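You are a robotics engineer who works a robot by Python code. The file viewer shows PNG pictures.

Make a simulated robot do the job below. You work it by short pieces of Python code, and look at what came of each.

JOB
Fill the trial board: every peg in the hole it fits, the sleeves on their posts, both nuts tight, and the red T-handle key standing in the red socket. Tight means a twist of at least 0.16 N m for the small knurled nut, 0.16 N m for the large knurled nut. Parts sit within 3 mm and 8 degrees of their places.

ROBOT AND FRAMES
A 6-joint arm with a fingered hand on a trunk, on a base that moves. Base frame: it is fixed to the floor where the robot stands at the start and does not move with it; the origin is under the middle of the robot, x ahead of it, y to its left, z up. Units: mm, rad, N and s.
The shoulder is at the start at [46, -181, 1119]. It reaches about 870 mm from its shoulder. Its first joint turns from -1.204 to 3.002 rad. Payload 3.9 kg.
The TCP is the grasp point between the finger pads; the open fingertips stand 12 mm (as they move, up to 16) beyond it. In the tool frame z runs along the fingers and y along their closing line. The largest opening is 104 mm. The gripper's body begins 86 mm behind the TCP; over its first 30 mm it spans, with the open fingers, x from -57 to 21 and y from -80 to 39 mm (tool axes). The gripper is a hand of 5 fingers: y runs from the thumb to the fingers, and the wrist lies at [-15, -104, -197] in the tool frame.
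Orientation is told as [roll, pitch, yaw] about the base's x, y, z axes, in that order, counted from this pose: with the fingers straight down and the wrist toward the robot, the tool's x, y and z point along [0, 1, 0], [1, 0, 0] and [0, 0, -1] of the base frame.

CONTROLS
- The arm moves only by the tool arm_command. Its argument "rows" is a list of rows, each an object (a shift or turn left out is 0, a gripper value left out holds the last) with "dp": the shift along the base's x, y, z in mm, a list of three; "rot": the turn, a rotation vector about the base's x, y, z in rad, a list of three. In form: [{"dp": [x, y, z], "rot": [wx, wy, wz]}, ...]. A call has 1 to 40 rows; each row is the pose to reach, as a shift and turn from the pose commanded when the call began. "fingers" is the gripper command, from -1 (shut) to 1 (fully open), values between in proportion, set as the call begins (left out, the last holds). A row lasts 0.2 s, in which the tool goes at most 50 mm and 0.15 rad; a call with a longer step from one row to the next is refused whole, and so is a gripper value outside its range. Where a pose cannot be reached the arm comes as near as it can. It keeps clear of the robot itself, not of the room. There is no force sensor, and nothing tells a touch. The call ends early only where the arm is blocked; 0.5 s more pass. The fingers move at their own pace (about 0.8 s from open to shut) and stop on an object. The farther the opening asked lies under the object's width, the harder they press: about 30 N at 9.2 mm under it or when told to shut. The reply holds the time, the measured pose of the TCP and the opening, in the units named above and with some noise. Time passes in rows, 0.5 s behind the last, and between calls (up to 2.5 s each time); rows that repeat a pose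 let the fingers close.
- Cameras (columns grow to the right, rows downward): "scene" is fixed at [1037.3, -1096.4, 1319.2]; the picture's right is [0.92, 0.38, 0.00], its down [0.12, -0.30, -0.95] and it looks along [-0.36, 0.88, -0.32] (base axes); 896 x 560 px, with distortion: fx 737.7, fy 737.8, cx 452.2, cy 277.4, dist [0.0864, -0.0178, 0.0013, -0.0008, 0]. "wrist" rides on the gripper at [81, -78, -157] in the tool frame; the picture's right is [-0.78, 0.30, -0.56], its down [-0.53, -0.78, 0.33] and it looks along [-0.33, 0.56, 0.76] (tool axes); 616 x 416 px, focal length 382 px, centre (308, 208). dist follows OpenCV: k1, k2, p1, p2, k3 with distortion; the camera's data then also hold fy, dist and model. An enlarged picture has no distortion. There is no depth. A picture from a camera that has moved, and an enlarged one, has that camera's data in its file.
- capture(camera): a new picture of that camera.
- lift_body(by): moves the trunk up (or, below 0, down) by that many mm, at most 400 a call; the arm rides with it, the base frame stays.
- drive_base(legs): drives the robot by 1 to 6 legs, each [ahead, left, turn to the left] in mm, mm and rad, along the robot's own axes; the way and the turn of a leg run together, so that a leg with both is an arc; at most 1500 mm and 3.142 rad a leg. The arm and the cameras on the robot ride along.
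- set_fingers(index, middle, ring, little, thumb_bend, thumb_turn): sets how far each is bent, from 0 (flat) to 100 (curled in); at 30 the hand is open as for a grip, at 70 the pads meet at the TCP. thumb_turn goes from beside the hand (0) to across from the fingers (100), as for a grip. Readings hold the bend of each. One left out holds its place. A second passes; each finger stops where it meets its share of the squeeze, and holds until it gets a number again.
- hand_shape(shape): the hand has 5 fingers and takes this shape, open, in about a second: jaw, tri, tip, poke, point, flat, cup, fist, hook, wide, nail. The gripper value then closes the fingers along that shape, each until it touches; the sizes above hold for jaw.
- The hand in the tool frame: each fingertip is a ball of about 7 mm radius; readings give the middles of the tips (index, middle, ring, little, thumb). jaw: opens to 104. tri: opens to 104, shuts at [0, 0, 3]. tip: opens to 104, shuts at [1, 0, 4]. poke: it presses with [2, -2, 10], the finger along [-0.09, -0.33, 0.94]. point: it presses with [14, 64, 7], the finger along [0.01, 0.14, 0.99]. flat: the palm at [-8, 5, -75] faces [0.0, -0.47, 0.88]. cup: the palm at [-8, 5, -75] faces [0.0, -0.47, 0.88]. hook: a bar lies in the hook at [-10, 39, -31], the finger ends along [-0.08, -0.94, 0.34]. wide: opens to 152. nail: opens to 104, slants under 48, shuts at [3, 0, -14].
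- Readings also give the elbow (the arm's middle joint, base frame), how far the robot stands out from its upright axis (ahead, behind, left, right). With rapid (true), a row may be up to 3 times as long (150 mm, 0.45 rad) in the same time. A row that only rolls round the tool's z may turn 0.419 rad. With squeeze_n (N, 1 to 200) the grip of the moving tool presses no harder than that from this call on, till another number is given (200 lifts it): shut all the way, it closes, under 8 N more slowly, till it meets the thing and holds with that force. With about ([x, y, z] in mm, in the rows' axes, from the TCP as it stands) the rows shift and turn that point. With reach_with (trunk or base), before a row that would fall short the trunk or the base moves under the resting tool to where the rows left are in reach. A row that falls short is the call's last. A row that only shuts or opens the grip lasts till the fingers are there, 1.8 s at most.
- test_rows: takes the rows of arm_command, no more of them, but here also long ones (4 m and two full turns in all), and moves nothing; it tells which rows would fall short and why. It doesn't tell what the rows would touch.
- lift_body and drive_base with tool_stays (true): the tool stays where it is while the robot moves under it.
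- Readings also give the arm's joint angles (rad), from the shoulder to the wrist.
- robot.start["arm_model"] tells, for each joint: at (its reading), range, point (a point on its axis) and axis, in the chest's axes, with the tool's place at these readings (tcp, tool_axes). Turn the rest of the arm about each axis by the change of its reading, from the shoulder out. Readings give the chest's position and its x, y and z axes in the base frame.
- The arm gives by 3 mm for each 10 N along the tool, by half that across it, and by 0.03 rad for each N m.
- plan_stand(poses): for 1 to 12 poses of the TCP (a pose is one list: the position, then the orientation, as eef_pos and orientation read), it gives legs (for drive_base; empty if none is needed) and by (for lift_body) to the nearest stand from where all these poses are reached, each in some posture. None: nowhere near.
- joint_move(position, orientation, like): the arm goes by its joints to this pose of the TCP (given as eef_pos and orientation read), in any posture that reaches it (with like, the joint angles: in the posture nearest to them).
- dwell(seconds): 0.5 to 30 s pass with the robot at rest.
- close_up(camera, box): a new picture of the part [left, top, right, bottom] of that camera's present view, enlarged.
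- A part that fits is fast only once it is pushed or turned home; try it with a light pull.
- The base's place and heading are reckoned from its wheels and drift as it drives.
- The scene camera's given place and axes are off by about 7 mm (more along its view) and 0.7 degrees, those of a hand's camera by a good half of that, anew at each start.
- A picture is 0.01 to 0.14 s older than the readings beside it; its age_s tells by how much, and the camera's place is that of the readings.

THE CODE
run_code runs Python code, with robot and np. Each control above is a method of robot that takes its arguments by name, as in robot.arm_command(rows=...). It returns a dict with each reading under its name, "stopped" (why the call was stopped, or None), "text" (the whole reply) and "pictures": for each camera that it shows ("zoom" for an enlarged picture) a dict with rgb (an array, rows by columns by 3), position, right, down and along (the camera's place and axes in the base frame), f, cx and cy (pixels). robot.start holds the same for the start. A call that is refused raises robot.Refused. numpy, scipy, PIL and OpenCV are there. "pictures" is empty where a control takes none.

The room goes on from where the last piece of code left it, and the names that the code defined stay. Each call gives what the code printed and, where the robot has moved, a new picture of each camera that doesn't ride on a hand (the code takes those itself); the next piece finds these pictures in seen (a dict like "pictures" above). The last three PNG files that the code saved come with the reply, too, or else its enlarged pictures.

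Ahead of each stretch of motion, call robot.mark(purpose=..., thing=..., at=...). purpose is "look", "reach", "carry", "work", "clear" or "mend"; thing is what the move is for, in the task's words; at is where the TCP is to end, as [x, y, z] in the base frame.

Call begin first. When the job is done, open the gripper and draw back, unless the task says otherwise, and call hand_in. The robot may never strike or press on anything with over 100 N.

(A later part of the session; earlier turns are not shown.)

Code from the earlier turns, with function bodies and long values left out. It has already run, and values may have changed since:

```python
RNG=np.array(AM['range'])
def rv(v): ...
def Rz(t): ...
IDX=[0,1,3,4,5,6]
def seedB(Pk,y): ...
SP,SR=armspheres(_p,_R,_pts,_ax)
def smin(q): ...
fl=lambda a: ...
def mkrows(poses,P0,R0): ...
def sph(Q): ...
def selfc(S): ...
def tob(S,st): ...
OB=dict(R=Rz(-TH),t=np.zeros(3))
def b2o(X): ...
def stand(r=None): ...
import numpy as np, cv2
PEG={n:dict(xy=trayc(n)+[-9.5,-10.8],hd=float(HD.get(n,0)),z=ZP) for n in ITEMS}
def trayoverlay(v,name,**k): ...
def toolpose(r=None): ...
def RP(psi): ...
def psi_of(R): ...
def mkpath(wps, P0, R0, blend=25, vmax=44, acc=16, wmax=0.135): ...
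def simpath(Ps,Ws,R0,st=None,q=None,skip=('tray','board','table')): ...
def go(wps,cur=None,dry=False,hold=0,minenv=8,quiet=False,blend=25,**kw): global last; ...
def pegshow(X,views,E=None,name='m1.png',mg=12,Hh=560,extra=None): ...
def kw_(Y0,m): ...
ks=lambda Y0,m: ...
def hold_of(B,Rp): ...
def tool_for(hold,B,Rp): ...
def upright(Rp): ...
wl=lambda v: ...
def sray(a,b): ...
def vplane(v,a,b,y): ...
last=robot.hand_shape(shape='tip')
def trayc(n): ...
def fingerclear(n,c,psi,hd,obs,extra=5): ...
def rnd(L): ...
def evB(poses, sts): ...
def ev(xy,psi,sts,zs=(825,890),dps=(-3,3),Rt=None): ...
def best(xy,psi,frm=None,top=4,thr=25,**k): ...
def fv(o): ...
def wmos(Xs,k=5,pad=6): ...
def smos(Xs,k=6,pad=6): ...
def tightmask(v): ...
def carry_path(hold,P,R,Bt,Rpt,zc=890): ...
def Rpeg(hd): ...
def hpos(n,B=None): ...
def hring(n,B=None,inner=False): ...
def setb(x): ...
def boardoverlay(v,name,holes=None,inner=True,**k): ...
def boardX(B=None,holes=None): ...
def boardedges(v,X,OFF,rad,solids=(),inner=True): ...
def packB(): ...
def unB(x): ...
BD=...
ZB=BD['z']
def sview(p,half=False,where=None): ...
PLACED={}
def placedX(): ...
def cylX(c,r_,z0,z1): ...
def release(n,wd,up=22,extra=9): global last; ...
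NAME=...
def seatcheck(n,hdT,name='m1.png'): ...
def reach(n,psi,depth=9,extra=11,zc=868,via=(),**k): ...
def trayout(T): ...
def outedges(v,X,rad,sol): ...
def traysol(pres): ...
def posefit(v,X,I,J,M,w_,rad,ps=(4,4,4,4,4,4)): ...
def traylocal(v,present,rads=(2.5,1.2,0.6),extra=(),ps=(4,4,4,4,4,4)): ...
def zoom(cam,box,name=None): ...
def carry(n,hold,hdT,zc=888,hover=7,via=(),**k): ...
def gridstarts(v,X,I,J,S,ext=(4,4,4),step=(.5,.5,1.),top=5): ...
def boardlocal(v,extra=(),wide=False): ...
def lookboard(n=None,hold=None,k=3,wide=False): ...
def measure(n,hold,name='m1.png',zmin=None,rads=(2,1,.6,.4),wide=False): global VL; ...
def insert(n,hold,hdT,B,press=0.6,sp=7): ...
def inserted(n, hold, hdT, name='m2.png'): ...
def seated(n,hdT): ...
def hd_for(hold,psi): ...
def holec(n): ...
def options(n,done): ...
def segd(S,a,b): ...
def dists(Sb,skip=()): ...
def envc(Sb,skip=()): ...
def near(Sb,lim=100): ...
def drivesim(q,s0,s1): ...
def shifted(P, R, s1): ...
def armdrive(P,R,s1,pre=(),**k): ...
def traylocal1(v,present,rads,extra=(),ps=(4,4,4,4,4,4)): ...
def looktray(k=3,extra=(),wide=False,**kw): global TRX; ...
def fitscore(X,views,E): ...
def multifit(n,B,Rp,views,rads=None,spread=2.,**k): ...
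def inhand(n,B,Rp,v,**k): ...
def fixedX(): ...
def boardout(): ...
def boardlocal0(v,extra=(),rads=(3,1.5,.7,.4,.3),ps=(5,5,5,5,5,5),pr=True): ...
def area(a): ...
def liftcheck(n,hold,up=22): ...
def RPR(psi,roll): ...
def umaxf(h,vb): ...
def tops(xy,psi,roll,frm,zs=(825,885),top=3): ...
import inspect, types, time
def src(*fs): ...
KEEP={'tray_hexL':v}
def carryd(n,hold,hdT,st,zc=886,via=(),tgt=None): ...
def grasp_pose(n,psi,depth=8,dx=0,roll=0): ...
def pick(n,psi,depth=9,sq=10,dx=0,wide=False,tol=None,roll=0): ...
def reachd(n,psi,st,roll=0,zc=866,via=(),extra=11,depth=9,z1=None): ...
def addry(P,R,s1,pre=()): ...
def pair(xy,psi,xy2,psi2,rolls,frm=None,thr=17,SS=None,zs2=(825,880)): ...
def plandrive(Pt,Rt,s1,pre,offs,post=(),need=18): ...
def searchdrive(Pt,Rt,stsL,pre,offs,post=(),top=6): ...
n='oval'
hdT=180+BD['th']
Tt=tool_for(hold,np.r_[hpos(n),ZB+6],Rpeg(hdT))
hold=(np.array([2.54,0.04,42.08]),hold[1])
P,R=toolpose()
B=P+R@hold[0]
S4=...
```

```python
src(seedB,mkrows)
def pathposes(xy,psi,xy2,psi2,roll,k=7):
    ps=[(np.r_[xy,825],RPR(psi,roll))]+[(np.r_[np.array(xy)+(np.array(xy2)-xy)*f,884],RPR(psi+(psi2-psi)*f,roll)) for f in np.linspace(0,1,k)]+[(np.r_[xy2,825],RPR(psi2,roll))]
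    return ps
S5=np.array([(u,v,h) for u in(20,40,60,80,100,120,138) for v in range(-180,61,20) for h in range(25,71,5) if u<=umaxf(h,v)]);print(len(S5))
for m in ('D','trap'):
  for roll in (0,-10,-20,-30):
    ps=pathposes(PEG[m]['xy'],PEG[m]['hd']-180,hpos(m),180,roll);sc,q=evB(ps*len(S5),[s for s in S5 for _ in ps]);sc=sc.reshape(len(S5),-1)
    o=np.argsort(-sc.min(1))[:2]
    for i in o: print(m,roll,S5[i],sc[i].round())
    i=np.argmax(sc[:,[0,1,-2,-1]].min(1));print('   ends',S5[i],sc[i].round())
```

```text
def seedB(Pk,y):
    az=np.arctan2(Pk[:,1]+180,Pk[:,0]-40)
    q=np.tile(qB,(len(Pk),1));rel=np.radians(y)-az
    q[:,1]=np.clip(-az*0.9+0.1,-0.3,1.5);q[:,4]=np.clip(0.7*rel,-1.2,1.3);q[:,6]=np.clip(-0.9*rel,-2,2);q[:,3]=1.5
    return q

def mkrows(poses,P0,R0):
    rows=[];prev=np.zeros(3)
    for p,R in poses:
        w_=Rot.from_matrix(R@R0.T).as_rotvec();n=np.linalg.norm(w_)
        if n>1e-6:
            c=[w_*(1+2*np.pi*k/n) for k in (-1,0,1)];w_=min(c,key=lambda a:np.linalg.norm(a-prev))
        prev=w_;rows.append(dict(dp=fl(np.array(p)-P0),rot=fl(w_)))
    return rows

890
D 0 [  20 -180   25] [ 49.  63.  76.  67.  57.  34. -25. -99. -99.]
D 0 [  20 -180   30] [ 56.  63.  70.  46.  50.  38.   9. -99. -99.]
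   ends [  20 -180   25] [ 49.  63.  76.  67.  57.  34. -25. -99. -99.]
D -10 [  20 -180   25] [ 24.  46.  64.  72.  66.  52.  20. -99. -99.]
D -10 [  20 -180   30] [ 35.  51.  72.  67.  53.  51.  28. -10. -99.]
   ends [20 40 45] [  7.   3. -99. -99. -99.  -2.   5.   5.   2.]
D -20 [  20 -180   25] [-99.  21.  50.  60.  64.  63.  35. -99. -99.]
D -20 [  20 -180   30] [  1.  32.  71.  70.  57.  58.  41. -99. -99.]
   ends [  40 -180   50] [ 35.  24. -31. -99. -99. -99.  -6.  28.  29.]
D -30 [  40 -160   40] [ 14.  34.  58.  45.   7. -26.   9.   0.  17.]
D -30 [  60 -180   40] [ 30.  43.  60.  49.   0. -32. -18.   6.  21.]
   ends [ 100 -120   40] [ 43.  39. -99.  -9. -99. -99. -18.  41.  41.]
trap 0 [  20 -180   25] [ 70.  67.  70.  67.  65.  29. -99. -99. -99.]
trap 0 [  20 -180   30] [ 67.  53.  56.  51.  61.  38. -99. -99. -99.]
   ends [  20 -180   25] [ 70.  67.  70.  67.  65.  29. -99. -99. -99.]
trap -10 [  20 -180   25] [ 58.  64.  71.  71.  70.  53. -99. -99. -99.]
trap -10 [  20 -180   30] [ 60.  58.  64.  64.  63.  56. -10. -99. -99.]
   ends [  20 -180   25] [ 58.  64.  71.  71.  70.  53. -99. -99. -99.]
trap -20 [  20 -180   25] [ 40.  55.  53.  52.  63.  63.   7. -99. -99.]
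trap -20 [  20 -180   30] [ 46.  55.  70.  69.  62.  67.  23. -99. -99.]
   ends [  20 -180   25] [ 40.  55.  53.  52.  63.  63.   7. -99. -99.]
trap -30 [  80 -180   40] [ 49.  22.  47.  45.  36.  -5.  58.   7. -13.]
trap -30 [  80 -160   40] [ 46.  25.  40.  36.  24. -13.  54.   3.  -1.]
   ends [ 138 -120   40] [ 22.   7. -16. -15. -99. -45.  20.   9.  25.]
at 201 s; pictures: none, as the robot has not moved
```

```python
print(RNG,IDX,SR)
def why(ps,st):
    sc,q=evB(ps,[st]*len(ps));S,p=sph(q);Sb=tob(S,st)+[0,0,OB['t'][2]]
    for i,(a,r_) in enumerate(ps):
        pp=tob(p[i:i+1],st)[0]+[0,0,OB['t'][2]]
        print(a.round(),round(psi_of(r_)),'q',q[i].round(2),'err',round(np.linalg.norm(pp-a),1),'smin',round(smin(q[i:i+1])[0]),'bel',round(selfc(S[i:i+1])[0]),{k:v for k,v in near(Sb[i:i+1],30).items() if k not in('tray','board','table')})
for st,roll in (((50,-100,50),-10),((80,-40,40),-20),((50,-10,50),0)):
    print(st,roll);why(pathposes(PEG['D']['xy'],-53,hpos('D'),180,roll),st)
```

```text
[[-1.15  2.97]
 [-0.4   2.57]
 [ 0.    0.  ]
 [ 0.03  2.51]
 [-2.86  2.86]
 [-2.01  2.01]
 [-3.    3.  ]] [0, 1, 3, 4, 5, 6] [72. 60. 62. 55. 48. 55. 55. 48. 32. 45. 30. 42.]
(50, -100, 50) -10
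[ 685. -433.  825.] -53 q [-1.15  1.94  0.    1.48  0.99 -0.55  2.64] err 219.9 smin 47 bel 279 {}
[ 685. -433.  884.] -53 q [-0.97  1.54  0.    1.62  0.89 -1.06  2.21] err 46.8 smin 11 bel 266 {}
[ 669. -391.  884.] -14 q [-0.82  1.47  0.    2.06  0.81 -1.23  1.72] err 187.3 smin 8 bel 205 {}
[ 653. -350.  884.] 25 q [-1.15  1.66  0.    2.01  0.5  -0.34  1.34] err 244.9 smin 17 bel 180 {'keyh': (22, 10)}
[ 637. -308.  884.] 64 q [-1.02  1.81  0.    1.99  2.13  0.1  -0.79] err 211.5 smin 13 bel 198 {}
[ 621. -267.  884.] 102 q [-1.1   1.83  0.    1.27  2.86 -0.68 -2.5 ] err 73.6 smin 7 bel 280 {}
[ 605. -225.  884.] 141 q [-0.47  1.39  0.    1.47  2.19 -1.14 -2.11] err 0.0 smin 29 bel 247 {}
[ 589. -183.  884.] 180 q [ 0.03  0.97  0.    1.46  1.55 -1.88 -2.34] err 0.0 smin 53 bel 175 {}
[ 589. -183.  825.] 180 q [ 0.11  0.81  0.    1.26  1.33 -1.89 -2.49] err 0.0 smin 55 bel 143 {}
(80, -40, 40) -20
[ 685. -433.  825.] -53 q [-0.09  0.83  0.    1.14  0.18 -1.38  1.38] err 0.0 smin 59 bel 147 {}
[ 685. -433.  884.] -53 q [-0.25  1.02  0.    1.38  0.39 -1.5   1.48] err 0.0 smin 44 bel 184 {}
[ 669. -391.  884.] -14 q [-0.91  1.38  0.    1.74  0.33 -0.97  1.67] err 29.5 smin 1 bel 249 {}
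[ 653. -350.  884.] 25 q [-0.94  1.4   0.    2.09  0.76 -0.52  0.59] err 225.4 smin 2 bel 164 {}
[ 637. -308.  884.] 64 q [-0.95  1.32  0.    1.5  -0.73  0.21  1.5 ] err 83.4 smin 10 bel 243 {}
[ 621. -267.  884.] 102 q [-1.05  1.83  0.    1.35  2.86 -0.61 -2.77] err 75.1 smin 6 bel 281 {}
[ 605. -225.  884.] 141 q [-0.43  1.35  0.    1.52  2.18 -1.13 -2.3 ] err 0.0 smin 33 bel 240 {}
[ 589. -183.  884.] 180 q [ 0.05  0.93  0.    1.47  1.57 -1.9  -2.54] err 0.0 smin 57 bel 167 {}
[ 589. -183.  825.] 180 q [ 0.13  0.77  0.    1.27  1.36 -1.91 -2.69] err 0.0 smin 57 bel 137 {}
(50, -10, 50) 0
[ 685. -433.  825.] -53 q [-0.85  1.16  0.    1.29  0.6  -0.77  2.05] err 36.4 smin 43 bel 219 {}
[ 685. -433.  884.] -53 q [-1.15  1.76  0.    1.84  1.02 -1.06  2.55] err 207.8 smin 37 bel 259 {}
[ 669. -391.  884.] -14 q [-0.66  1.71  0.    2.18  1.14 -1.39  1.78] err 316.6 smin 23 bel 208 {}
[ 653. -350.  884.] 25 q [-0.57  1.68  0.    2.15  1.18 -0.86  0.77] err 360.7 smin 21 bel 227 {}
[ 637. -308.  884.] 64 q [-0.55  1.38  0.    1.93  1.45 -0.59 -0.32] err 291.3 smin 20 bel 239 {}
[ 621. -267.  884.] 102 q [-1.15  1.72  0.    1.    2.86 -1.04 -2.33] err 71.5 smin 0 bel 274 {}
[ 605. -225.  884.] 141 q [-0.49  1.39  0.    1.26  2.17 -1.36 -2.17] err 0.0 smin 27 bel 246 {}
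[ 589. -183.  884.] 180 q [-0.15  1.12  0.    1.45  1.58 -1.84 -2.37] err 0.0 smin 43 bel 201 {}
[ 589. -183.  825.] 180 q [-0.02  0.91  0.    1.25  1.31 -1.89 -2.5 ] err 0.0 smin 49 bel 162 {}
at 201 s; pictures: none, as the robot has not moved
```

```python
def simw(wps,P0,R0,st,q):
    Pp,Ws=mkpath(wps,P0,R0);sm=simpath(Pp,Ws,R0,np.array(st,float),q);sm['n']=len(Pp);return sm
def ssc(sm): return -99 if sm['err']>1 else min(sm['env'],sm['bellows']+10,sm['smin']-20,sm['lim']*250,(sm['q'][3]-.3)*100)
def shifted2(P,R,s0,s1):
    D=Rz(np.radians(s0[2]-s1[2]));return np.r_[s0[:2],0]+D@(P-np.r_[s1[:2],0]),D@R
def seq(P0,R0,q0,sA,pre,Pm,Rm,sB,post,pr=False):
    sA=np.array(sA,float);sB=np.array(sB,float)
    a=simw(list(pre)+[shifted2(Pm,Rm,sA,sB)],P0,R0,sA,q0);s1=ssc(a)
    if s1<0 and not pr: return s1-20,None
    ds=drivesim(a['q'],sA,sB);b=simw(post,Pm,Rm,sB,a['q']) if post else a
    if pr: print(' arm',a,'\n drive',ds,'\n post',b)
    return min(s1,ds[0],ds[2]-8,ds[3]+2,ssc(b)),(a['n']+b['n'],b['q'])
rng=np.random.default_rng(1)
def plan180(m,roll,N=250,frm=None):
    psi=PEG[m]['hd']-180;frm=stand() if frm is None else np.array(frm,float)
    a=ev(PEG[m]['xy'],psi,S5,zs=(825,884),Rt=RPR(psi,roll));b=ev(hpos(m),180,S5,zs=(825,875),Rt=RPR(180,roll))
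    A=S5[a>30];Bs=S5[b>min(24,b.max()-4)];res=[]
    for it in range(N):
        sB=Bs[rng.integers(len(Bs))];d=np.maximum(np.linalg.norm(A[:,:2]-sB[:2],axis=1)/250,np.abs(A[:,2]-sB[2])/35);w_=np.exp(-d*4);sA=A[rng.choice(len(A),p=w_/w_.sum())]
        P0=np.r_[PEG[m]['xy'],825];R0=RPR(psi,roll);q0=evB([(P0,R0)],[sA])[1][0]
        via=np.r_[rng.uniform(600,720),rng.uniform(-430,-150),886];pv=rng.uniform(30,120)
        off=rng.uniform(0,50)*np.array([1,rng.uniform(-1,1)]);Pm=np.r_[hpos(m)+off,886];Rm=RPR(180,roll)
        pre=[(np.r_[P0[:2],884],R0),(via,RPR(pv,roll))];post=[(np.r_[hpos(m),870],Rm),(np.r_[hpos(m),825],Rm)]
        sc,o=seq(P0,R0,q0,sA,pre,Pm,Rm,sB,post)
        res.append((sc,sA,sB,via,pv,off,o and o[0]))
    res.sort(key=lambda r:-r[0]);return res
t0=time.time();PL={}
for roll in (0,-10,-20):
    PL['D',roll]=r=plan180('D',roll,150)
    for a in r[:4]: print(roll,round(a[0]),a[1],a[2],a[3].round(),round(a[4]),a[5].round(),a[6])
print(time.time()-t0)
```

```text
0 35 [80  0 25] [ 120 -160   55] [ 694. -198.  886.] 56 [12.  3.] 35
0 32 [ 20 -20  30] [  80 -180   60] [ 619. -158.  886.] 76 [6. 1.] 35
0 32 [ 20 -80  35] [ 100 -140   55] [ 620. -174.  886.] 44 [ 38. -14.] 36
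0 32 [ 40 -40  25] [ 138 -100   50] [ 654. -171.  886.] 36 [8. 7.] 36
-10 38 [  40 -120   40] [ 100 -180   55] [ 667. -158.  886.] 90 [19. 10.] 37
-10 35 [  40 -100   30] [  80 -180   55] [ 629. -181.  886.] 37 [ 43. -16.] 37
-10 35 [100   0  25] [  80 -180   55] [ 673. -157.  886.] 69 [ 9. -8.] 35
-10 35 [ 60 -20  25] [ 120 -160   50] [ 655. -278.  886.] 51 [19. -2.] 36
-20 36 [ 80 -80  30] [  60 -180   55] [ 637. -205.  886.] 75 [30. 27.] 36
-20 30 [  60 -100   35] [  80 -160   50] [ 649. -214.  886.] 92 [27. -7.] 37
-20 27 [ 80 -60  25] [ 138 -180   50] [ 624. -291.  886.] 114 [41. 21.] 37
-20 26 [138 -60  25] [ 138 -140   45] [ 702. -233.  886.] 98 [ 14. -12.] 36
125.46213722229004
at 201 s; pictures: none, as the robot has not moved
```

```python
t0=time.time()
for roll in (0,-10):
    PL['trap',roll]=r=plan180('trap',roll,120)
    for a in r[:6]: print(roll,round(a[0]),a[1],a[2],a[3].round(),round(a[4]),a[5].round(),a[6])
print(time.time()-t0)
for a in PL['D',-10][:10]: print(round(a[0]),a[1],a[2],a[3].round(),round(a[4]),a[5].round(),a[6])
```

```text
0 37 [20 20 25] [ 120 -180   70] [ 687. -187.  886.] 32 [20. 17.] 33
0 35 [ 80 -80  25] [120 -80  60] [ 718. -169.  886.] 41 [1. 0.] 35
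0 34 [  20 -100   30] [ 120 -140   65] [ 634. -269.  886.] 70 [ 29. -15.] 35
0 33 [ 20 -20  25] [138 -20  55] [ 605. -211.  886.] 56 [9. 3.] 35
0 31 [ 20 -40  25] [ 100 -160   70] [ 612. -153.  886.] 83 [22.  4.] 33
0 31 [ 20 -60  30] [ 120 -160   70] [ 619. -212.  886.] 39 [43.  5.] 34
-10 42 [  40 -120   30] [ 138 -180   65] [ 674. -237.  886.] 78 [37. 30.] 36
-10 40 [  20 -140   35] [ 100 -140   60] [ 603. -206.  886.] 59 [ 2. -2.] 36
-10 39 [  60 -100   30] [ 100 -180   65] [ 706. -211.  886.] 39 [1. 1.] 35
-10 39 [100 -60  25] [ 120 -120   60] [ 649. -154.  886.] 58 [8. 6.] 35
-10 39 [  40 -140   35] [ 120 -160   60] [ 710. -171.  886.] 97 [ 2. -1.] 36
-10 37 [  20 -120   35] [ 120 -100   60] [ 692. -195.  886.] 34 [31. 22.] 36
66.01243901252747
38 [  40 -120   40] [ 100 -180   55] [ 667. -158.  886.] 90 [19. 10.] 37
35 [  40 -100   30] [  80 -180   55] [ 629. -181.  886.] 37 [ 43. -16.] 37
35 [100   0  25] [  80 -180   55] [ 673. -157.  886.] 69 [ 9. -8.] 35
35 [ 60 -20  25] [ 120 -160   50] [ 655. -278.  886.] 51 [19. -2.] 36
35 [ 80 -60  25] [ 138 -140   50] [ 633. -247.  886.] 102 [31. -2.] 36
33 [120 -60  25] [ 100 -120   50] [ 711. -228.  886.] 51 [23. -7.] 36
30 [ 80 -80  30] [  80 -160   55] [ 642. -156.  886.] 60 [9. 3.] 36
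30 [ 60 -20  30] [ 138 -100   45] [ 659. -163.  886.] 84 [34. -4.] 37
29 [ 80 -80  30] [ 100 -180   55] [ 654. -249.  886.] 115 [42.  6.] 36
28 [  20 -120   35] [ 138 -160   50] [ 609. -252.  886.] 87 [39. 12.] 37
at 201 s; pictures: none, as the robot has not moved
```

```python
n='D';psi=PEG[n]['hd']-180;roll=-10
Pg_,Rg_,wd=grasp_pose(n,psi,8,0,roll);P,R=toolpose();print(Pg_,wd)
res=searchdrive(np.r_[Pg_[:2],860],Rg_,[(40,-120,40),(45,-120,37),(60,-110,35)],[(np.r_[P[:2],874],R)],[(0,0,6)],post=[(Pg_,Rg_)],top=8)
```

```text
[ 685.45 -432.95  826.39] 16.0
(40, -120, 40) (0, 0, 6) score 16 | arm 16 20 64 0.51 0.0 | drive (70, {}, 97, 270) [ 755. -262.  866.] | post 86 127 66 0.56 0.0
(45, -120, 37) (0, 0, 6) score 15 | arm 15 21 70 0.5 0.0 | drive (63, {}, 92, 262) [ 760. -227.  866.] | post 99 114 71 0.56 0.0
(60, -110, 35) (0, 0, 6) score 14 | arm 14 20 72 0.5 0.0 | drive (57, {}, 99, 253) [ 753. -216.  866.] | post 100 111 74 0.55 0.0
at 201 s; pictures: none, as the robot has not moved
```

```python
for via in ([],[(np.r_[690,-40,880],RP(-8))],[(np.r_[700,-100,900],RP(-15))]):
    sm,ds=addry(np.r_[Pg_[:2],866],Rg_,(40,-120,40),[(np.r_[P[:2],874],R)]+via);print(sm,ds[:4])
```

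```text
{'err': np.float64(0.0), 'env': 16, 'near': {'keyh': (16, 3), 'keys': (30, 3)}, 'bellows': 20, 'smin': 64, 'lim': np.float64(0.51), 'q': array([-0.  ,  0.81,  0.  ,  1.3 ,  0.16, -1.47,  1.47])} (70, {}, 97, 270)
{'err': np.float64(0.0), 'env': 4, 'near': {'keyh': (4, 2), 'keys': (20, 3)}, 'bellows': 21, 'smin': 64, 'lim': np.float64(0.53), 'q': array([-0.  ,  0.81,  0.  ,  1.3 ,  0.16, -1.47,  1.47])} (70, {}, 97, 270)
{'err': np.float64(0.0), 'env': 23, 'near': {'keyh': (23, 3), 'keys': (31, 3)}, 'bellows': 20, 'smin': 64, 'lim': np.float64(0.53), 'q': array([-0.  ,  0.81,  0.  ,  1.3 ,  0.16, -1.47,  1.47])} (70, {}, 97, 270)
at 201 s; pictures: none, as the robot has not moved
```

```python
via=[(np.r_[680,-110,918],RP(-15))]
sm,ds=addry(np.r_[Pg_[:2],866],Rg_,(40,-120,40),[(np.r_[P[:2],876],R)]+via);print(sm)
assert sm['env']>22
release('oval',16,extra=5);PLACED['oval']=hdT
area('tray');P,R=toolpose()
robot.mark(purpose='reach',thing=NAME[n],at=fl(b2o(Pg_)))
armdrive(np.r_[Pg_[:2],864],Rg_,(40,-120,40),pre=[(np.r_[P[:2],876],R)]+via,fingers=fv(16+8))
v=looktray(wide=True);trayoverlay(v,'m1.png',k=0.6)
seated('oval',PLACED['oval'])
```

```text
{'err': np.float64(0.0), 'env': 25, 'near': {'keyh': (25, 7)}, 'bellows': 21, 'smin': 57, 'lim': np.float64(0.52), 'q': array([-0.  ,  0.81,  0.  ,  1.3 ,  0.16, -1.47,  1.47])}
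t 202.8 open 20.5 [61.0, 95.0, 96.0, 98.0, 63.0, 100.0] [[0.3, 17.7, 4.0], [-7.9, -4.2, -50.9], [0.2, -19.6, 2.3]] None
12 rows {'err': np.float64(0.0), 'env': 25, 'near': {'keyh': (25, 7), 'keys': (39, 3)}, 'bellows': 21, 'smin': 56, 'lim': np.float64(0.52), 'q': array([-0.  ,  0.81,  0.  ,  1.3 ,  0.16, -1.47,  1.47])} every row is in reach
drive (68, {}, 96, 271, array([[ 756., -262.,  864.],
       [ 685., -433.,  864.]]))
t 206.3 tool [ 755.44 -261.82  865.17] psi -43.93 err [-0.7   0.52  1.17] open 22.4
stand [  42.   -122.47   40.07] t 208.1
tray fit (664, np.float64(0.29), np.float64(0.85)) [419, 418, 418, 418, 418, 417, 417, 416, 416]
tool [ 683.82 -431.33  864.92] shift [-1.71 -0.25  0.01] dyaw(mrad) -3.0 tilt vs reading [-1.12  3.76] tilt [-140.78 -105.72]
oval top above board 30.08
at 208 s; pictures: scene, m1.png, m3.png
```

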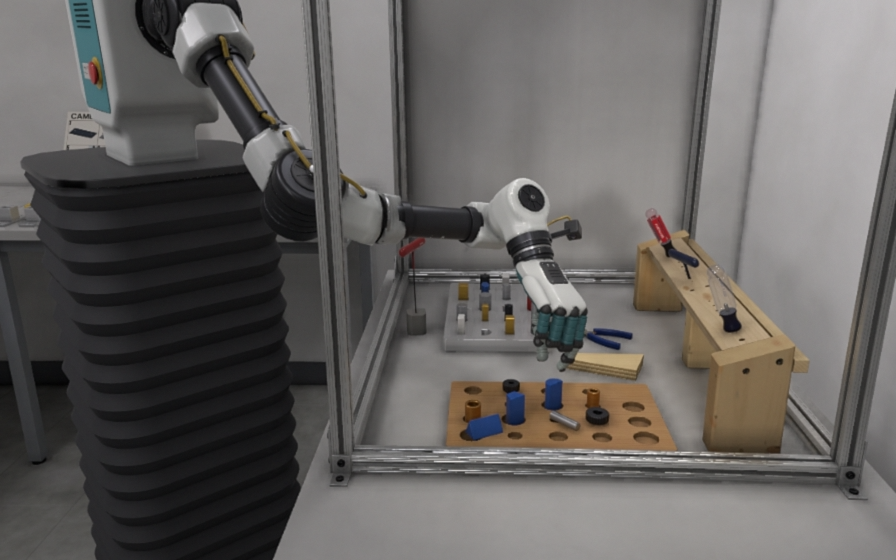

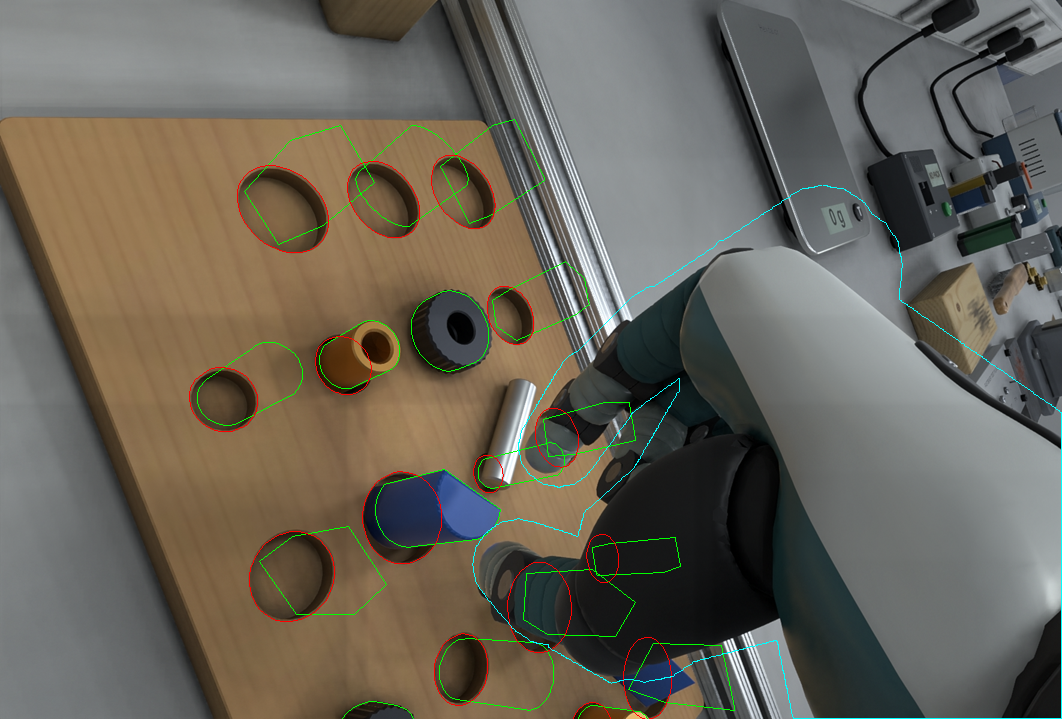

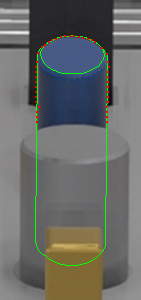

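```python
s_=inspect.getsource(pick).replace("tol=None,roll=0):","tol=None,roll=0,op=None):").replace("(Pg_,Rg_,8)],quiet=True,blend=4)","(Pg_,Rg_,8)],quiet=True,blend=4,**({} if op is None else dict(fingers=fv(wd+op))))")
PICKSRC=s_;exec(s_)
hold=pick(n,psi,depth=8,sq=10,tol=1.0,roll=roll,op=11)
```

```text
tray fit (664, np.float64(0.28), np.float64(0.85)) [417, 417, 416]
tool [ 683.82 -431.33  864.92] shift [0. 0. 0.] dyaw(mrad) -0.0 tilt vs reading [-1.12  3.78] tilt [-140.8  -105.71]
peg moved by [-0.01  0.13] -0.03 n 89
t 209.9 tool [ 685.28 -433.    827.38] psi -52.93 err [-0.16 -0.17  0.99] open 24.7
tray fit (572, np.float64(0.32), np.float64(0.81)) [331, 330, 326]
tool [ 685.57 -432.7   826.41] shift [-0.27  0.    0.25] dyaw(mrad) -0.6 tilt vs reading [-1.81  2.82] tilt [-140.66 -107.32]
grasp error in tool axes [-0.19  0.02  0.02]
t 211.4 open 12.4 [65.0, 97.0, 98.0, 100.0, 66.0, 100.0] [[1.0, 13.2, 4.2], [-8.3, -3.5, -53.1], [-1.2, -13.1, 2.9]] None
hold [ 6.72 -0.75 40.47]
at 211 s; pictures: scene, m2.png
```

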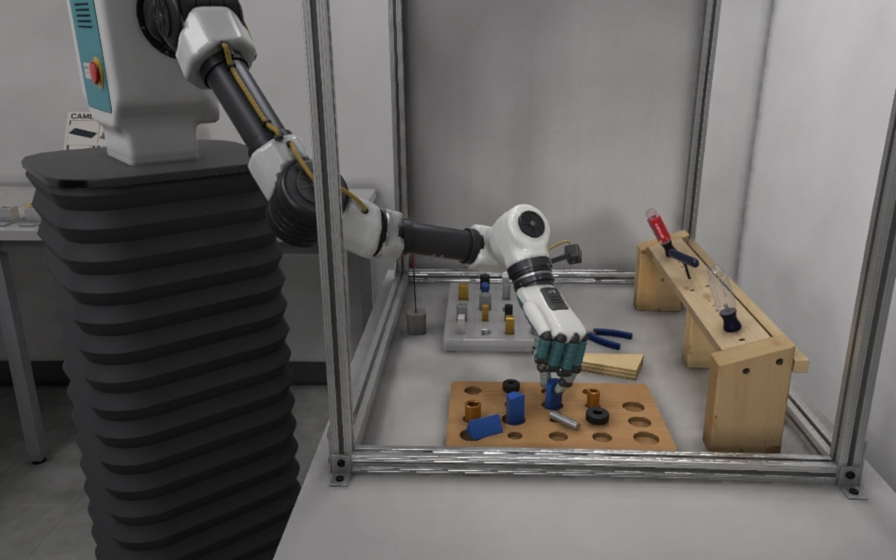

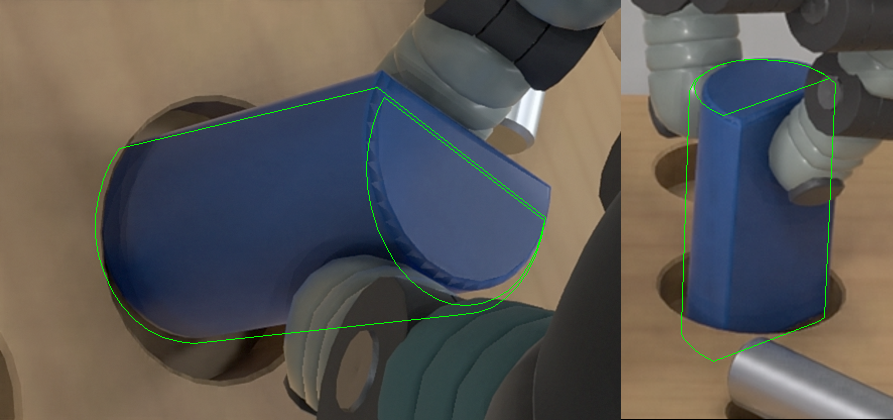

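```python
hold=(hold[0]+[0,1.6,0],rv(np.array([0,0,-.04]))@hold[1])
hold=liftcheck(n,hold,up=26)
```

```text
t 212.5 tool [ 685.14 -432.94  851.93] psi -52.96 err [-0.49 -0.51 -0.52] open 12.7
[1.0, 13.2, 4.2] [-0.4, -12.8, 3.4]
tray fit (581, np.float64(0.29), np.float64(0.84)) [354, 330, 316]
tool [ 685.75 -432.71  851.59] shift [ 1.35  0.6  -0.41] dyaw(mrad) -0.4 tilt vs reading [-1.31  3.2 ] tilt [-140.95 -107.48]
peg scores [169, 167, 160, 149, 148, 144, 142, 142, 141, 141, 117] [171, 171, 171, 171, 171, 170, 169, 168, 149, 142, 142]
peg [ 685.56 -432.25  811.53] axis [ 23.86 -32.79] hd 128.6 n [156, 69] med [0.3, 0.16] sd [0.01 0.02 0.03 1.27 0.62 1.53]
[ 7.09 -0.56 39.43] at grip [0.74 0.99 3.59] turned [2.02 0.06 0.14]
at 213 s; pictures: scene, m1.png
```

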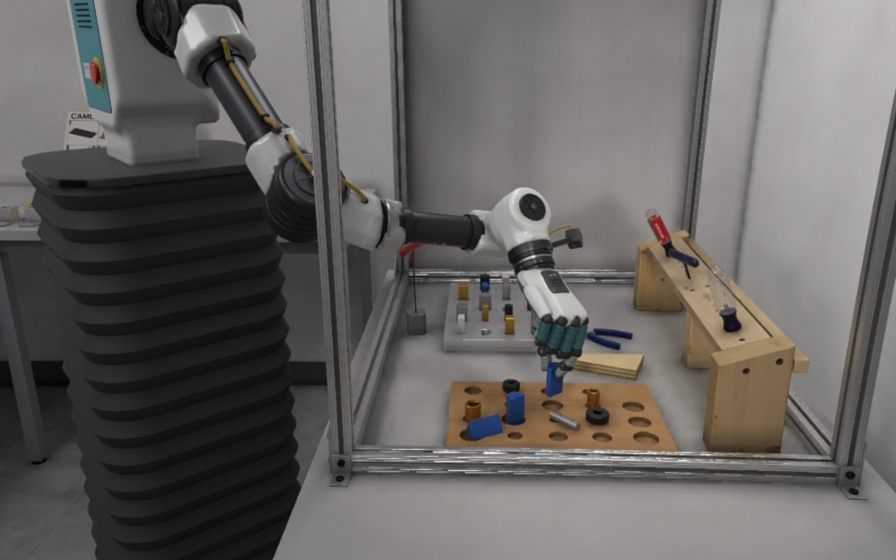

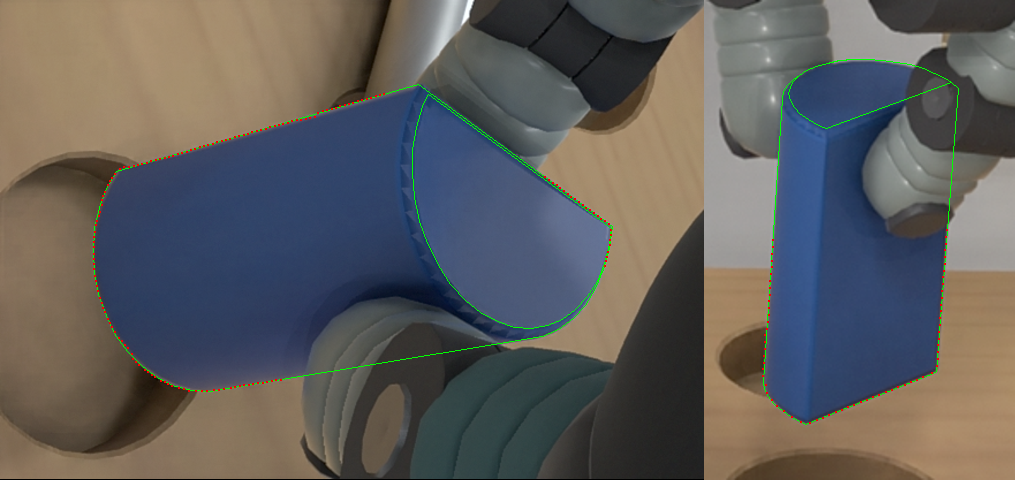

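```python
hdT=BD['th'];area('board');P,R=toolpose()
Tt=tool_for(hold,np.r_[hpos(n),ZB+6],Rpeg(hdT));print(Tt[0],psi_of(Tt[1]))
sB=(100,-180,55);Rv=Rz(np.radians(85-psi_of(R)))@R
pre=[(np.r_[P[:2],884],R),(np.r_[667,-190,886],Rv)];Pm=np.r_[Tt[0][:2]+[10,5],885]
sc,o=seq(P,R,np.array(last['joint angles']),stand(),pre,Pm,Tt[1],sB,[Tt,(Tt[0]-[0,0,22],Tt[1])],pr=True);print(sc,o)
assert sc>22
armdrive(Pm,Tt[1],sB,pre=pre)
v=lookboard(n,hold,wide=True);boardoverlay(v,'m1.png',k=.6)
B,Rp,hold=measure(n,hold,'m2.png')
```

```text
[ 590.52 -183.41  848.46] 178.1449870847754
 arm {'err': np.float64(0.0), 'env': 33, 'near': {'postR': (33, 0)}, 'bellows': 145, 'smin': 54, 'lim': np.float64(0.24), 'q': array([-0.05,  0.96,  0.  ,  1.62,  1.64, -1.76, -2.1 ]), 'n': 32} 
 drive (45, {}, 251, 73, array([[ 525., -249.,  885.],
       [ 601., -178.,  885.]])) 
 post {'err': np.float64(0.0), 'env': 86, 'near': {}, 'bellows': 144, 'smin': 59, 'lim': np.float64(0.24), 'q': array([-0.03,  0.81,  0.  ,  1.5 ,  1.47, -1.77, -2.22]), 'n': 4}
33 (36, array([-0.03,  0.81,  0.  ,  1.5 ,  1.47, -1.77, -2.22]))
32 rows {'err': np.float64(0.0), 'env': 33, 'near': {'postR': (33, 0)}, 'bellows': 145, 'smin': 54, 'lim': np.float64(0.24), 'q': array([-0.05,  0.96,  0.  ,  1.62,  1.64, -1.76, -2.1 ])} every row is in reach
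drive (45, {}, 251, 73, array([[ 525., -249.,  885.],
       [ 601., -178.,  885.]]))
t 219.4 tool [ 526.63 -246.9   886.42] psi 162.86 err [1.84 1.68 1.42] open 12.5
stand [  98.21 -175.97   54.73] t 221.3
board fit n 506 med 0.5 in 0.68 score 182
scores [183, 183, 182, 182, 182, 182, 182, 182, 182, 182, 182, 182, 182, 181, 181, 181]
tool [ 600.52 -179.8   885.7 ] shift [ 0.53  1.1  -0.64] dyaw(mrad) 2.8 tilt vs reading [ 1.06 -3.11] tilt [-35.27 182.81]
board fit n 507 med 0.5 in 0.68 score 182
scores [183, 183, 182, 182, 182, 182, 182, 182, 181, 181]
tool [ 600.53 -179.8   885.7 ] shift [ 0.  0. -0.] dyaw(mrad) 0.0 tilt vs reading [ 1.06 -3.08] tilt [-35.29 182.81]
peg scores [165, 165, 164, 164, 164, 163, 163, 163, 162, 148, 84] [165, 165, 165, 165, 164, 164, 164, 163, 163, 163, 163]
peg [ 598.39 -179.51  844.98] axis [24.05 -0.32] hd -0.42 n [156, 52] med [0.22, 0.28] sd [0.02 0.03 0.07 1.55 1.16 1.76]
off hole [9.01 3.96] height 42.57 hold [ 7.14  0.29 40.14] slip [0.05 0.85 0.71]
at 221 s; pictures: scene, m1.png, m2.png
```

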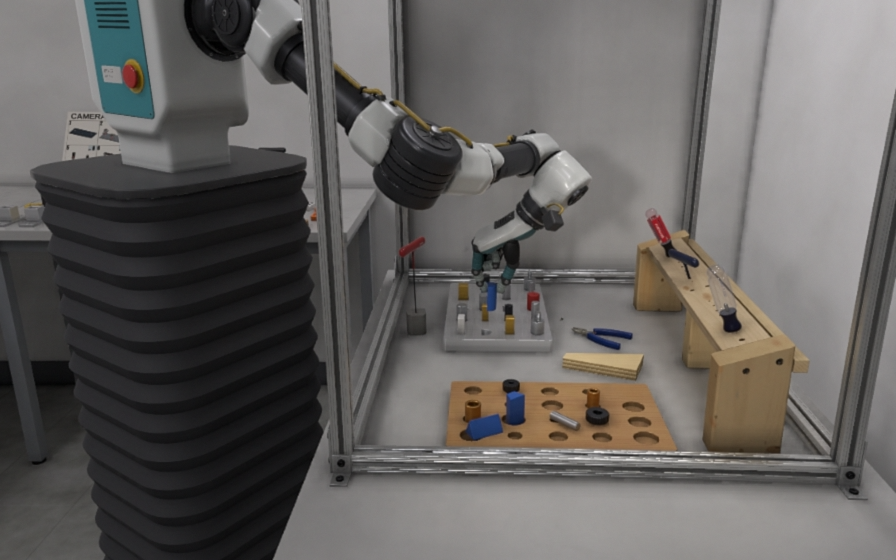

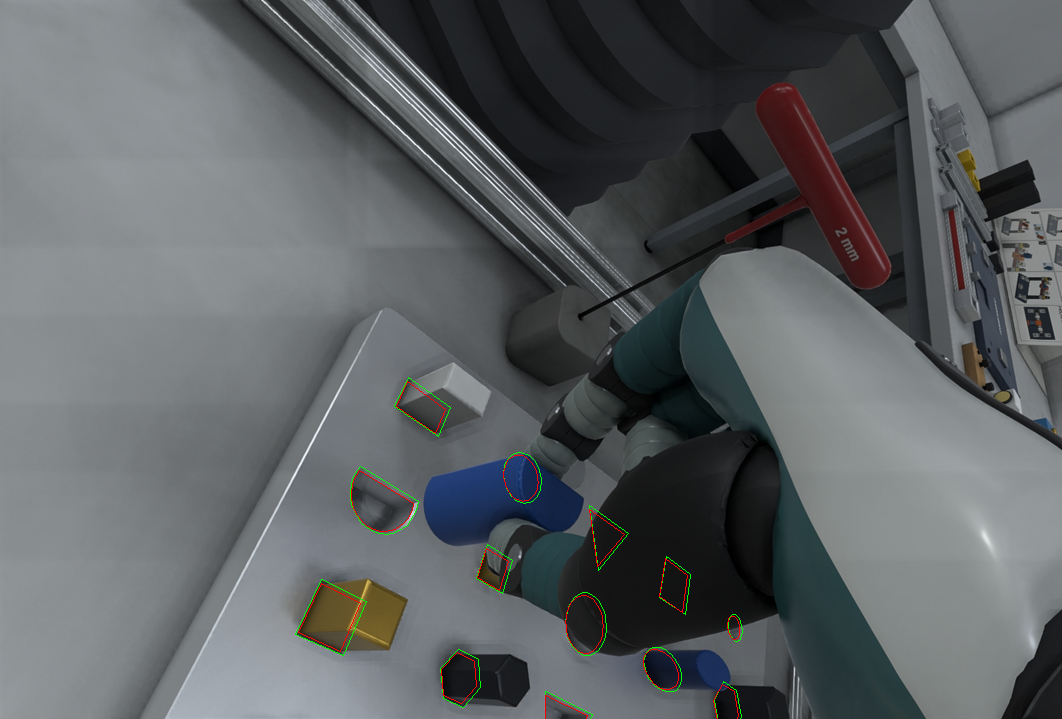

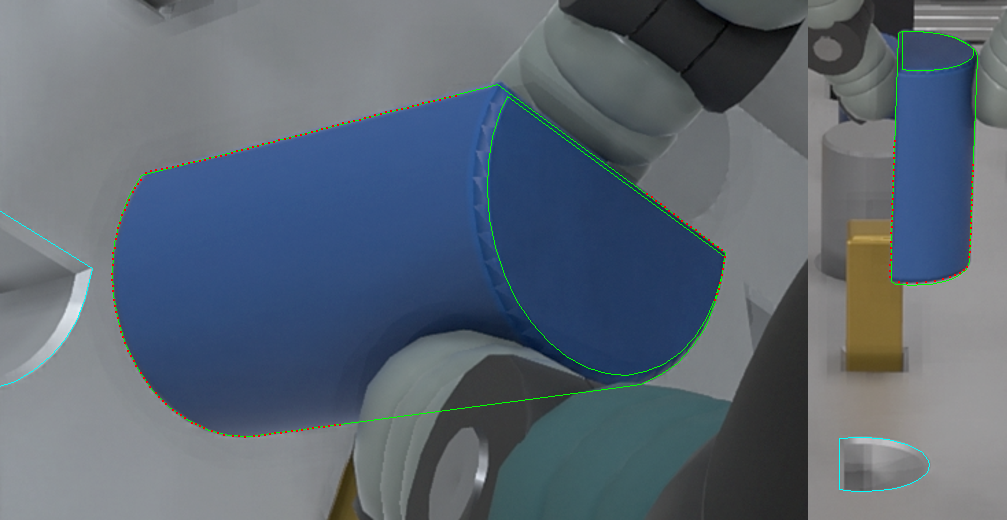

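```python
KEEP['board_D']=VL
Tt=tool_for(hold,np.r_[hpos(n),ZB+6],Rpeg(hdT))
go([(Tt[0]+[0,0,28],Tt[1],20),Tt+(14,)],hold=1)
B,Rp,hold=measure(n,hold);KEEP['board_D2']=VL
```

```text
4 rows {'err': np.float64(0.0), 'env': 75, 'near': {}, 'bellows': 161, 'smin': 56, 'lim': np.float64(0.29), 'q': array([-0.09,  0.9 ,  0.  ,  1.6 ,  1.55, -1.72, -2.16])} every row is in reach
t 222.9 tool [ 591.54 -181.    848.57] psi 178.03 err [ 1.    2.74 -0.59] open 11.6
board fit n 368 med 0.63 in 0.64 score 104
scores [105, 104, 104, 104, 104, 104, 104, 104, 104, 104]
tool [ 589.3  -183.    848.92] shift [-0.6  -0.29  1.73] dyaw(mrad) 2.5 tilt vs reading [ 1.89 -4.45] tilt [-11.78 183.69]
peg scores [153, 153, 153, 152, 150, 132, 76, 70, 43, 25, 24] [153, 152, 152, 152, 152, 152, 152, 142, 140, 139, 122]
peg [ 588.1  -182.64  808.22] axis [ 3.63 -3.58] hd 0.19 n [155, 52] med [0.27, 0.29] sd [0.02 0.04 0.07 1.56 1.2  1.8 ]
off hole [-1.28  0.83] height 5.82 hold [ 7.07  0.28 40.1 ] slip [-0.07 -0.01 -0.04]
at 223 s; pictures: scene, m1.png
```

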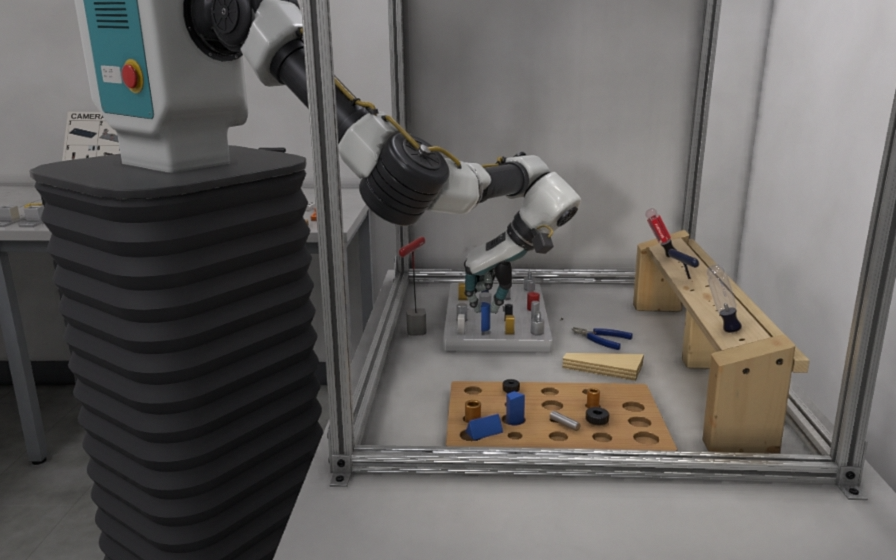

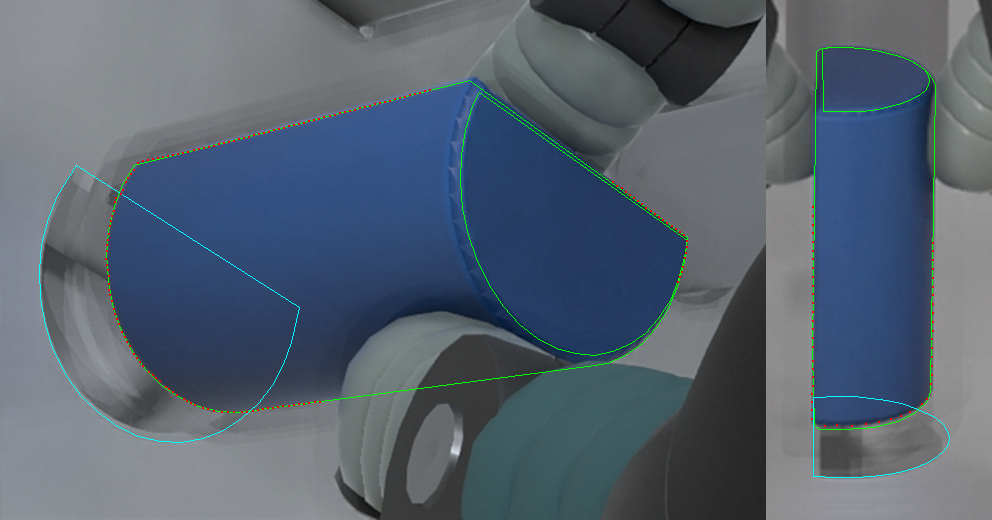

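```python
insert(n,hold,hdT,B,press=1.0);inserted(n,hold,hdT)
```

```text
t 224.3 tool [ 591.81 -182.37  828.2 ] psi 178.06 err [1.38 1.31 2.08] open 11.6
board fit n 358 med 0.54 in 0.69 score 124
scores [123, 123, 123, 122, 122, 122, 122, 122, 121, 108]
tool [ 590.67 -183.73  826.75] shift [ 0.02  0.93 -0.9 ] dyaw(mrad) -0.3 tilt vs reading [ 1.36 -3.16] tilt [ -5.02 175.59]
tool says foot at [ 0.42 -0.21] -16.37 ; picture says foot depth -16.41 n 60
at 224 s; pictures: scene, m2.png
```

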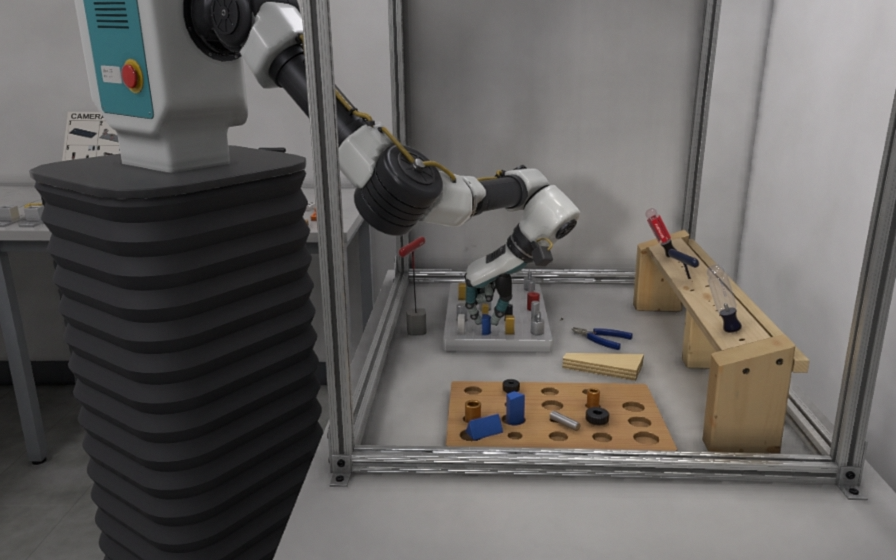

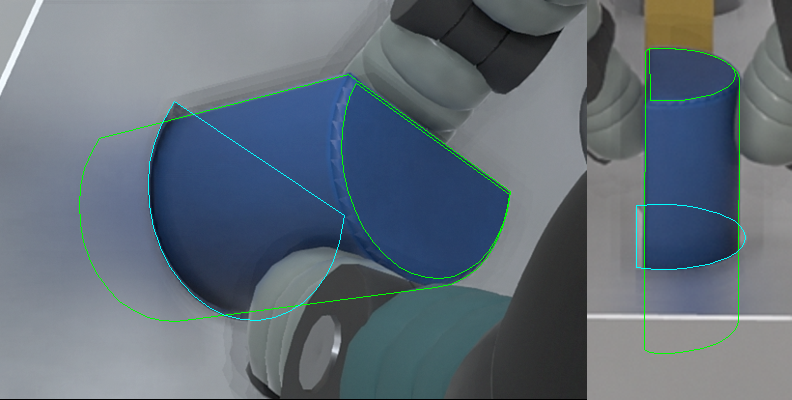

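```python
n='trap';psi=PEG[n]['hd']
S6=np.array([(u,v,h) for u in(20,50,80,110,135) for v in range(-460,-249,30) for h in range(25,66,5) if u<=umaxf(h,v)])
S7=np.array([(u,v,h) for u in(20,50,80,105) for v in range(-100,141,30) for h in range(15,56,5) if u<=umaxf(h,v)])
P,R=toolpose();q0=np.array(last['joint angles']);s0=stand();OUT={}
for roll in (-15,-25):
    a=ev(PEG[n]['xy'],psi,S6,zs=(825,884),Rt=RPR(psi,roll));b=ev(hpos(n),0,S7,zs=(825,875),Rt=RPR(0,roll))
    A=S6[a>22];Bs=S7[b>22];print(roll,len(A),a.max(),len(Bs),b.max());res=[]
    Pg_,Rg_,wd=grasp_pose(n,psi,8,0,roll)
    for sA in A[np.argsort(-A[:,1])][:30]:
        sc,o=seq(P,R,q0,s0,[(np.r_[P[:2],876],R)],np.r_[Pg_[:2],872],Rg_,sA,[(Pg_,Rg_)]);res.append((sc,sA,o))
    res.sort(key=lambda r:-r[0]);print([(round(r[0]),r[1].tolist()) for r in res[:12]]);OUT[roll]=(res,Bs)
```

```text
-15 13 39.60860386256495 9 31.11384561299218
[(-39, [50, -460, 50]), (-43, [80, -430, 45]), (-46, [110, -460, 45]), (-47, [110, -400, 40]), (-47, [135, -430, 40]), (-52, [80, -460, 45]), (-58, [110, -430, 40]), (-62, [135, -460, 40]), (-65, [135, -400, 35]), (-65, [50, -460, 45]), (-66, [110, -460, 40]), (-72, [135, -430, 35])]
-25 19 38.098173092120604 26 38.231986065380966
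[(-48, [80, -460, 45]), (-50, [20, -460, 50]), (-52, [50, -430, 45]), (-54, [80, -400, 40]), (-54, [110, -430, 40]), (-58, [110, -370, 35]), (-60, [50, -460, 45]), (-61, [135, -460, 40]), (-62, [135, -400, 35]), (-63, [80, -430, 40]), (-68, [110, -460, 40]), (-69, [110, -400, 35])]
at 224 s; pictures: none, as the robot has not moved
```

```python
roll=-20;Pg_,Rg_,wd=grasp_pose(n,psi,8,0,roll)
a=ev(PEG[n]['xy'],psi,S6,zs=(825,884),Rt=RPR(psi,roll));b=ev(hpos(n),0,S7,zs=(825,875),Rt=RPR(0,roll));A=S6[a>22];Bs=S7[b>22]
seq(P,R,q0,s0,[(np.r_[P[:2],876],R)],np.r_[Pg_[:2],872],Rg_,(80,-400,42),[(Pg_,Rg_)],pr=True)
t0=time.time();res=[]
for it in range(160):
    sA=A[rng.integers(len(A))];off=np.r_[rng.uniform(-90,20),rng.uniform(-40,90),rng.uniform(0,10)];dp=rng.uniform(-15,45)
    Pm=np.r_[Pg_[:2],876]+off;Rm=Rz(np.radians(dp))@Rg_
    sc,o=seq(P,R,q0,s0,[(np.r_[P[:2],876],R)],Pm,Rm,sA,[(np.r_[Pg_[:2],866],Rg_),(Pg_,Rg_)]);res.append((sc,sA,off,dp,o and o[0]))
res.sort(key=lambda r:-r[0])
for r in res[:8]: print(round(r[0]),r[1],r[2].round(),round(r[3]),r[4])
print(time.time()-t0)
```

```text
arm {'err': np.float64(0.0), 'env': 55, 'near': {}, 'bellows': 156, 'smin': 52, 'lim': np.float64(0.28), 'q': array([-0.26,  1.1 ,  0.  ,  1.68,  1.76, -1.  , -1.75]), 'n': 9} 
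 drive (-48, {'postR': (-48, 0)}, 200, 137, array([[ 649., -129.,  872.],
       [ 628., -478.,  872.]])) 
 post {'err': np.float64(0.0), 'env': 39, 'near': {'postR': (39, 2)}, 'bellows': 165, 'smin': 59, 'lim': np.float64(0.86), 'q': array([-0.17,  0.92,  0.  ,  1.55,  1.63, -1.09, -1.83]), 'n': 3}
-21 [ 110 -460   35] [-82.  52.   7.] 22 None
-24 [ 110 -460   45] [-75.  59.   8.] 26 None
-24 [ 110 -460   40] [-78.  43.   8.] 0 None
-24 [ 135 -430   40] [-50.  32.   5.] 15 None
-25 [ 135 -430   35] [-76. -22.   3.] 39 None
-25 [ 135 -370   35] [-68.  55.   8.] 41 None
-26 [ 110 -460   40] [-80.  -7.   3.] 8 None
-27 [ 110 -460   35] [-82.  13.   2.] 41 None
17.48394250869751
at 224 s; pictures: none, as the robot has not moved
```

```python
psi=PEG[n]['hd']-180;roll=-10;Pg_,Rg_,wd=grasp_pose(n,psi,7.5,0,roll)
A=[(40,-120,30),(20,-140,35),(40,-140,35),(60,-100,30),(50,-130,32),(60,-140,32)];print(ev(PEG[n]['xy'],psi,A,zs=(825,884),Rt=RPR(psi,roll)))
res=[]
for it in range(70):
    sA=A[rng.integers(len(A))];via=np.r_[rng.uniform(600,720),rng.uniform(-200,0),880];pv=rng.uniform(50,120)
    sc,o=seq(P,R,q0,s0,[(np.r_[P[:2],876],R),(via,RPR(pv,roll))],np.r_[Pg_[:2],866],Rg_,sA,[(Pg_,Rg_)]);res.append((sc,sA,via,pv,o and o[0]))
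res.sort(key=lambda r:-r[0])
for r in res[:10]: print(round(r[0]),r[1],r[2].round(),round(r[3]),r[4])
```

```text
[44.71 37.21 31.5  35.3  37.53 36.94]
37 (60, -100, 30) [627.  -5. 880.] 119 34
37 (50, -130, 32) [674. -37. 880.] 116 35
37 (40, -120, 30) [687. -27. 880.] 109 34
37 (50, -130, 32) [709.  -8. 880.] 96 35
36 (50, -130, 32) [652. -29. 880.] 94 35
36 (40, -120, 30) [705.  -1. 880.] 87 34
36 (40, -120, 30) [678. -51. 880.] 105 34
36 (60, -100, 30) [717. -63. 880.] 99 34
35 (60, -100, 30) [664. -47. 880.] 86 34
35 (40, -120, 30) [672. -32. 880.] 83 34
at 224 s; pictures: none, as the robot has not moved
```

```python
release('D',16,extra=6);PLACED['D']=hdT
area('tray');P,R=toolpose()
robot.mark(purpose='reach',thing=NAME[n],at=fl(b2o(Pg_)))
armdrive(np.r_[Pg_[:2],864],Rg_,(50,-130,32),pre=[(np.r_[P[:2],876],R),(np.r_[674,-45,880],RPR(110,roll))],fingers=fv(16+8))
v=looktray(wide=True);trayoverlay(v,'m1.png',k=0.6)
seated('D',PLACED['D'])
```

```text
t 225.6 open 21.3 [61.0, 95.0, 97.0, 98.0, 62.0, 100.0] [[0.4, 17.7, 4.6], [-9.4, -3.4, -51.5], [-0.2, -18.8, 3.6]] None
32 rows {'err': np.float64(0.0), 'env': 40, 'near': {}, 'bellows': 131, 'smin': 56, 'lim': np.float64(0.28), 'q': array([-0.07,  0.75,  0.  ,  1.48,  0.09, -1.53,  1.45])} every row is in reach
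drive (53, {}, 85, 285, array([[ 767., -270.,  864.],
       [ 628., -477.,  864.]]))
t 232.5 tool [ 766.33 -269.33  862.39] psi -31.84 err [-1.16  0.78 -1.61] open 22.7
stand [  51.86 -132.99   31.93] t 234.6
tray fit (697, np.float64(0.26), np.float64(0.82)) [455, 452, 448, 433, 432, 399, 270, 233, 190]
tool [ 625.59 -479.89  863.02] shift [-2.53 -3.08 -1.47] dyaw(mrad) -5.7 tilt vs reading [-0.93  4.34] tilt [-147.82 -102.09]
D top above board 30.01
at 235 s; pictures: scene, m1.png, m3.png
```

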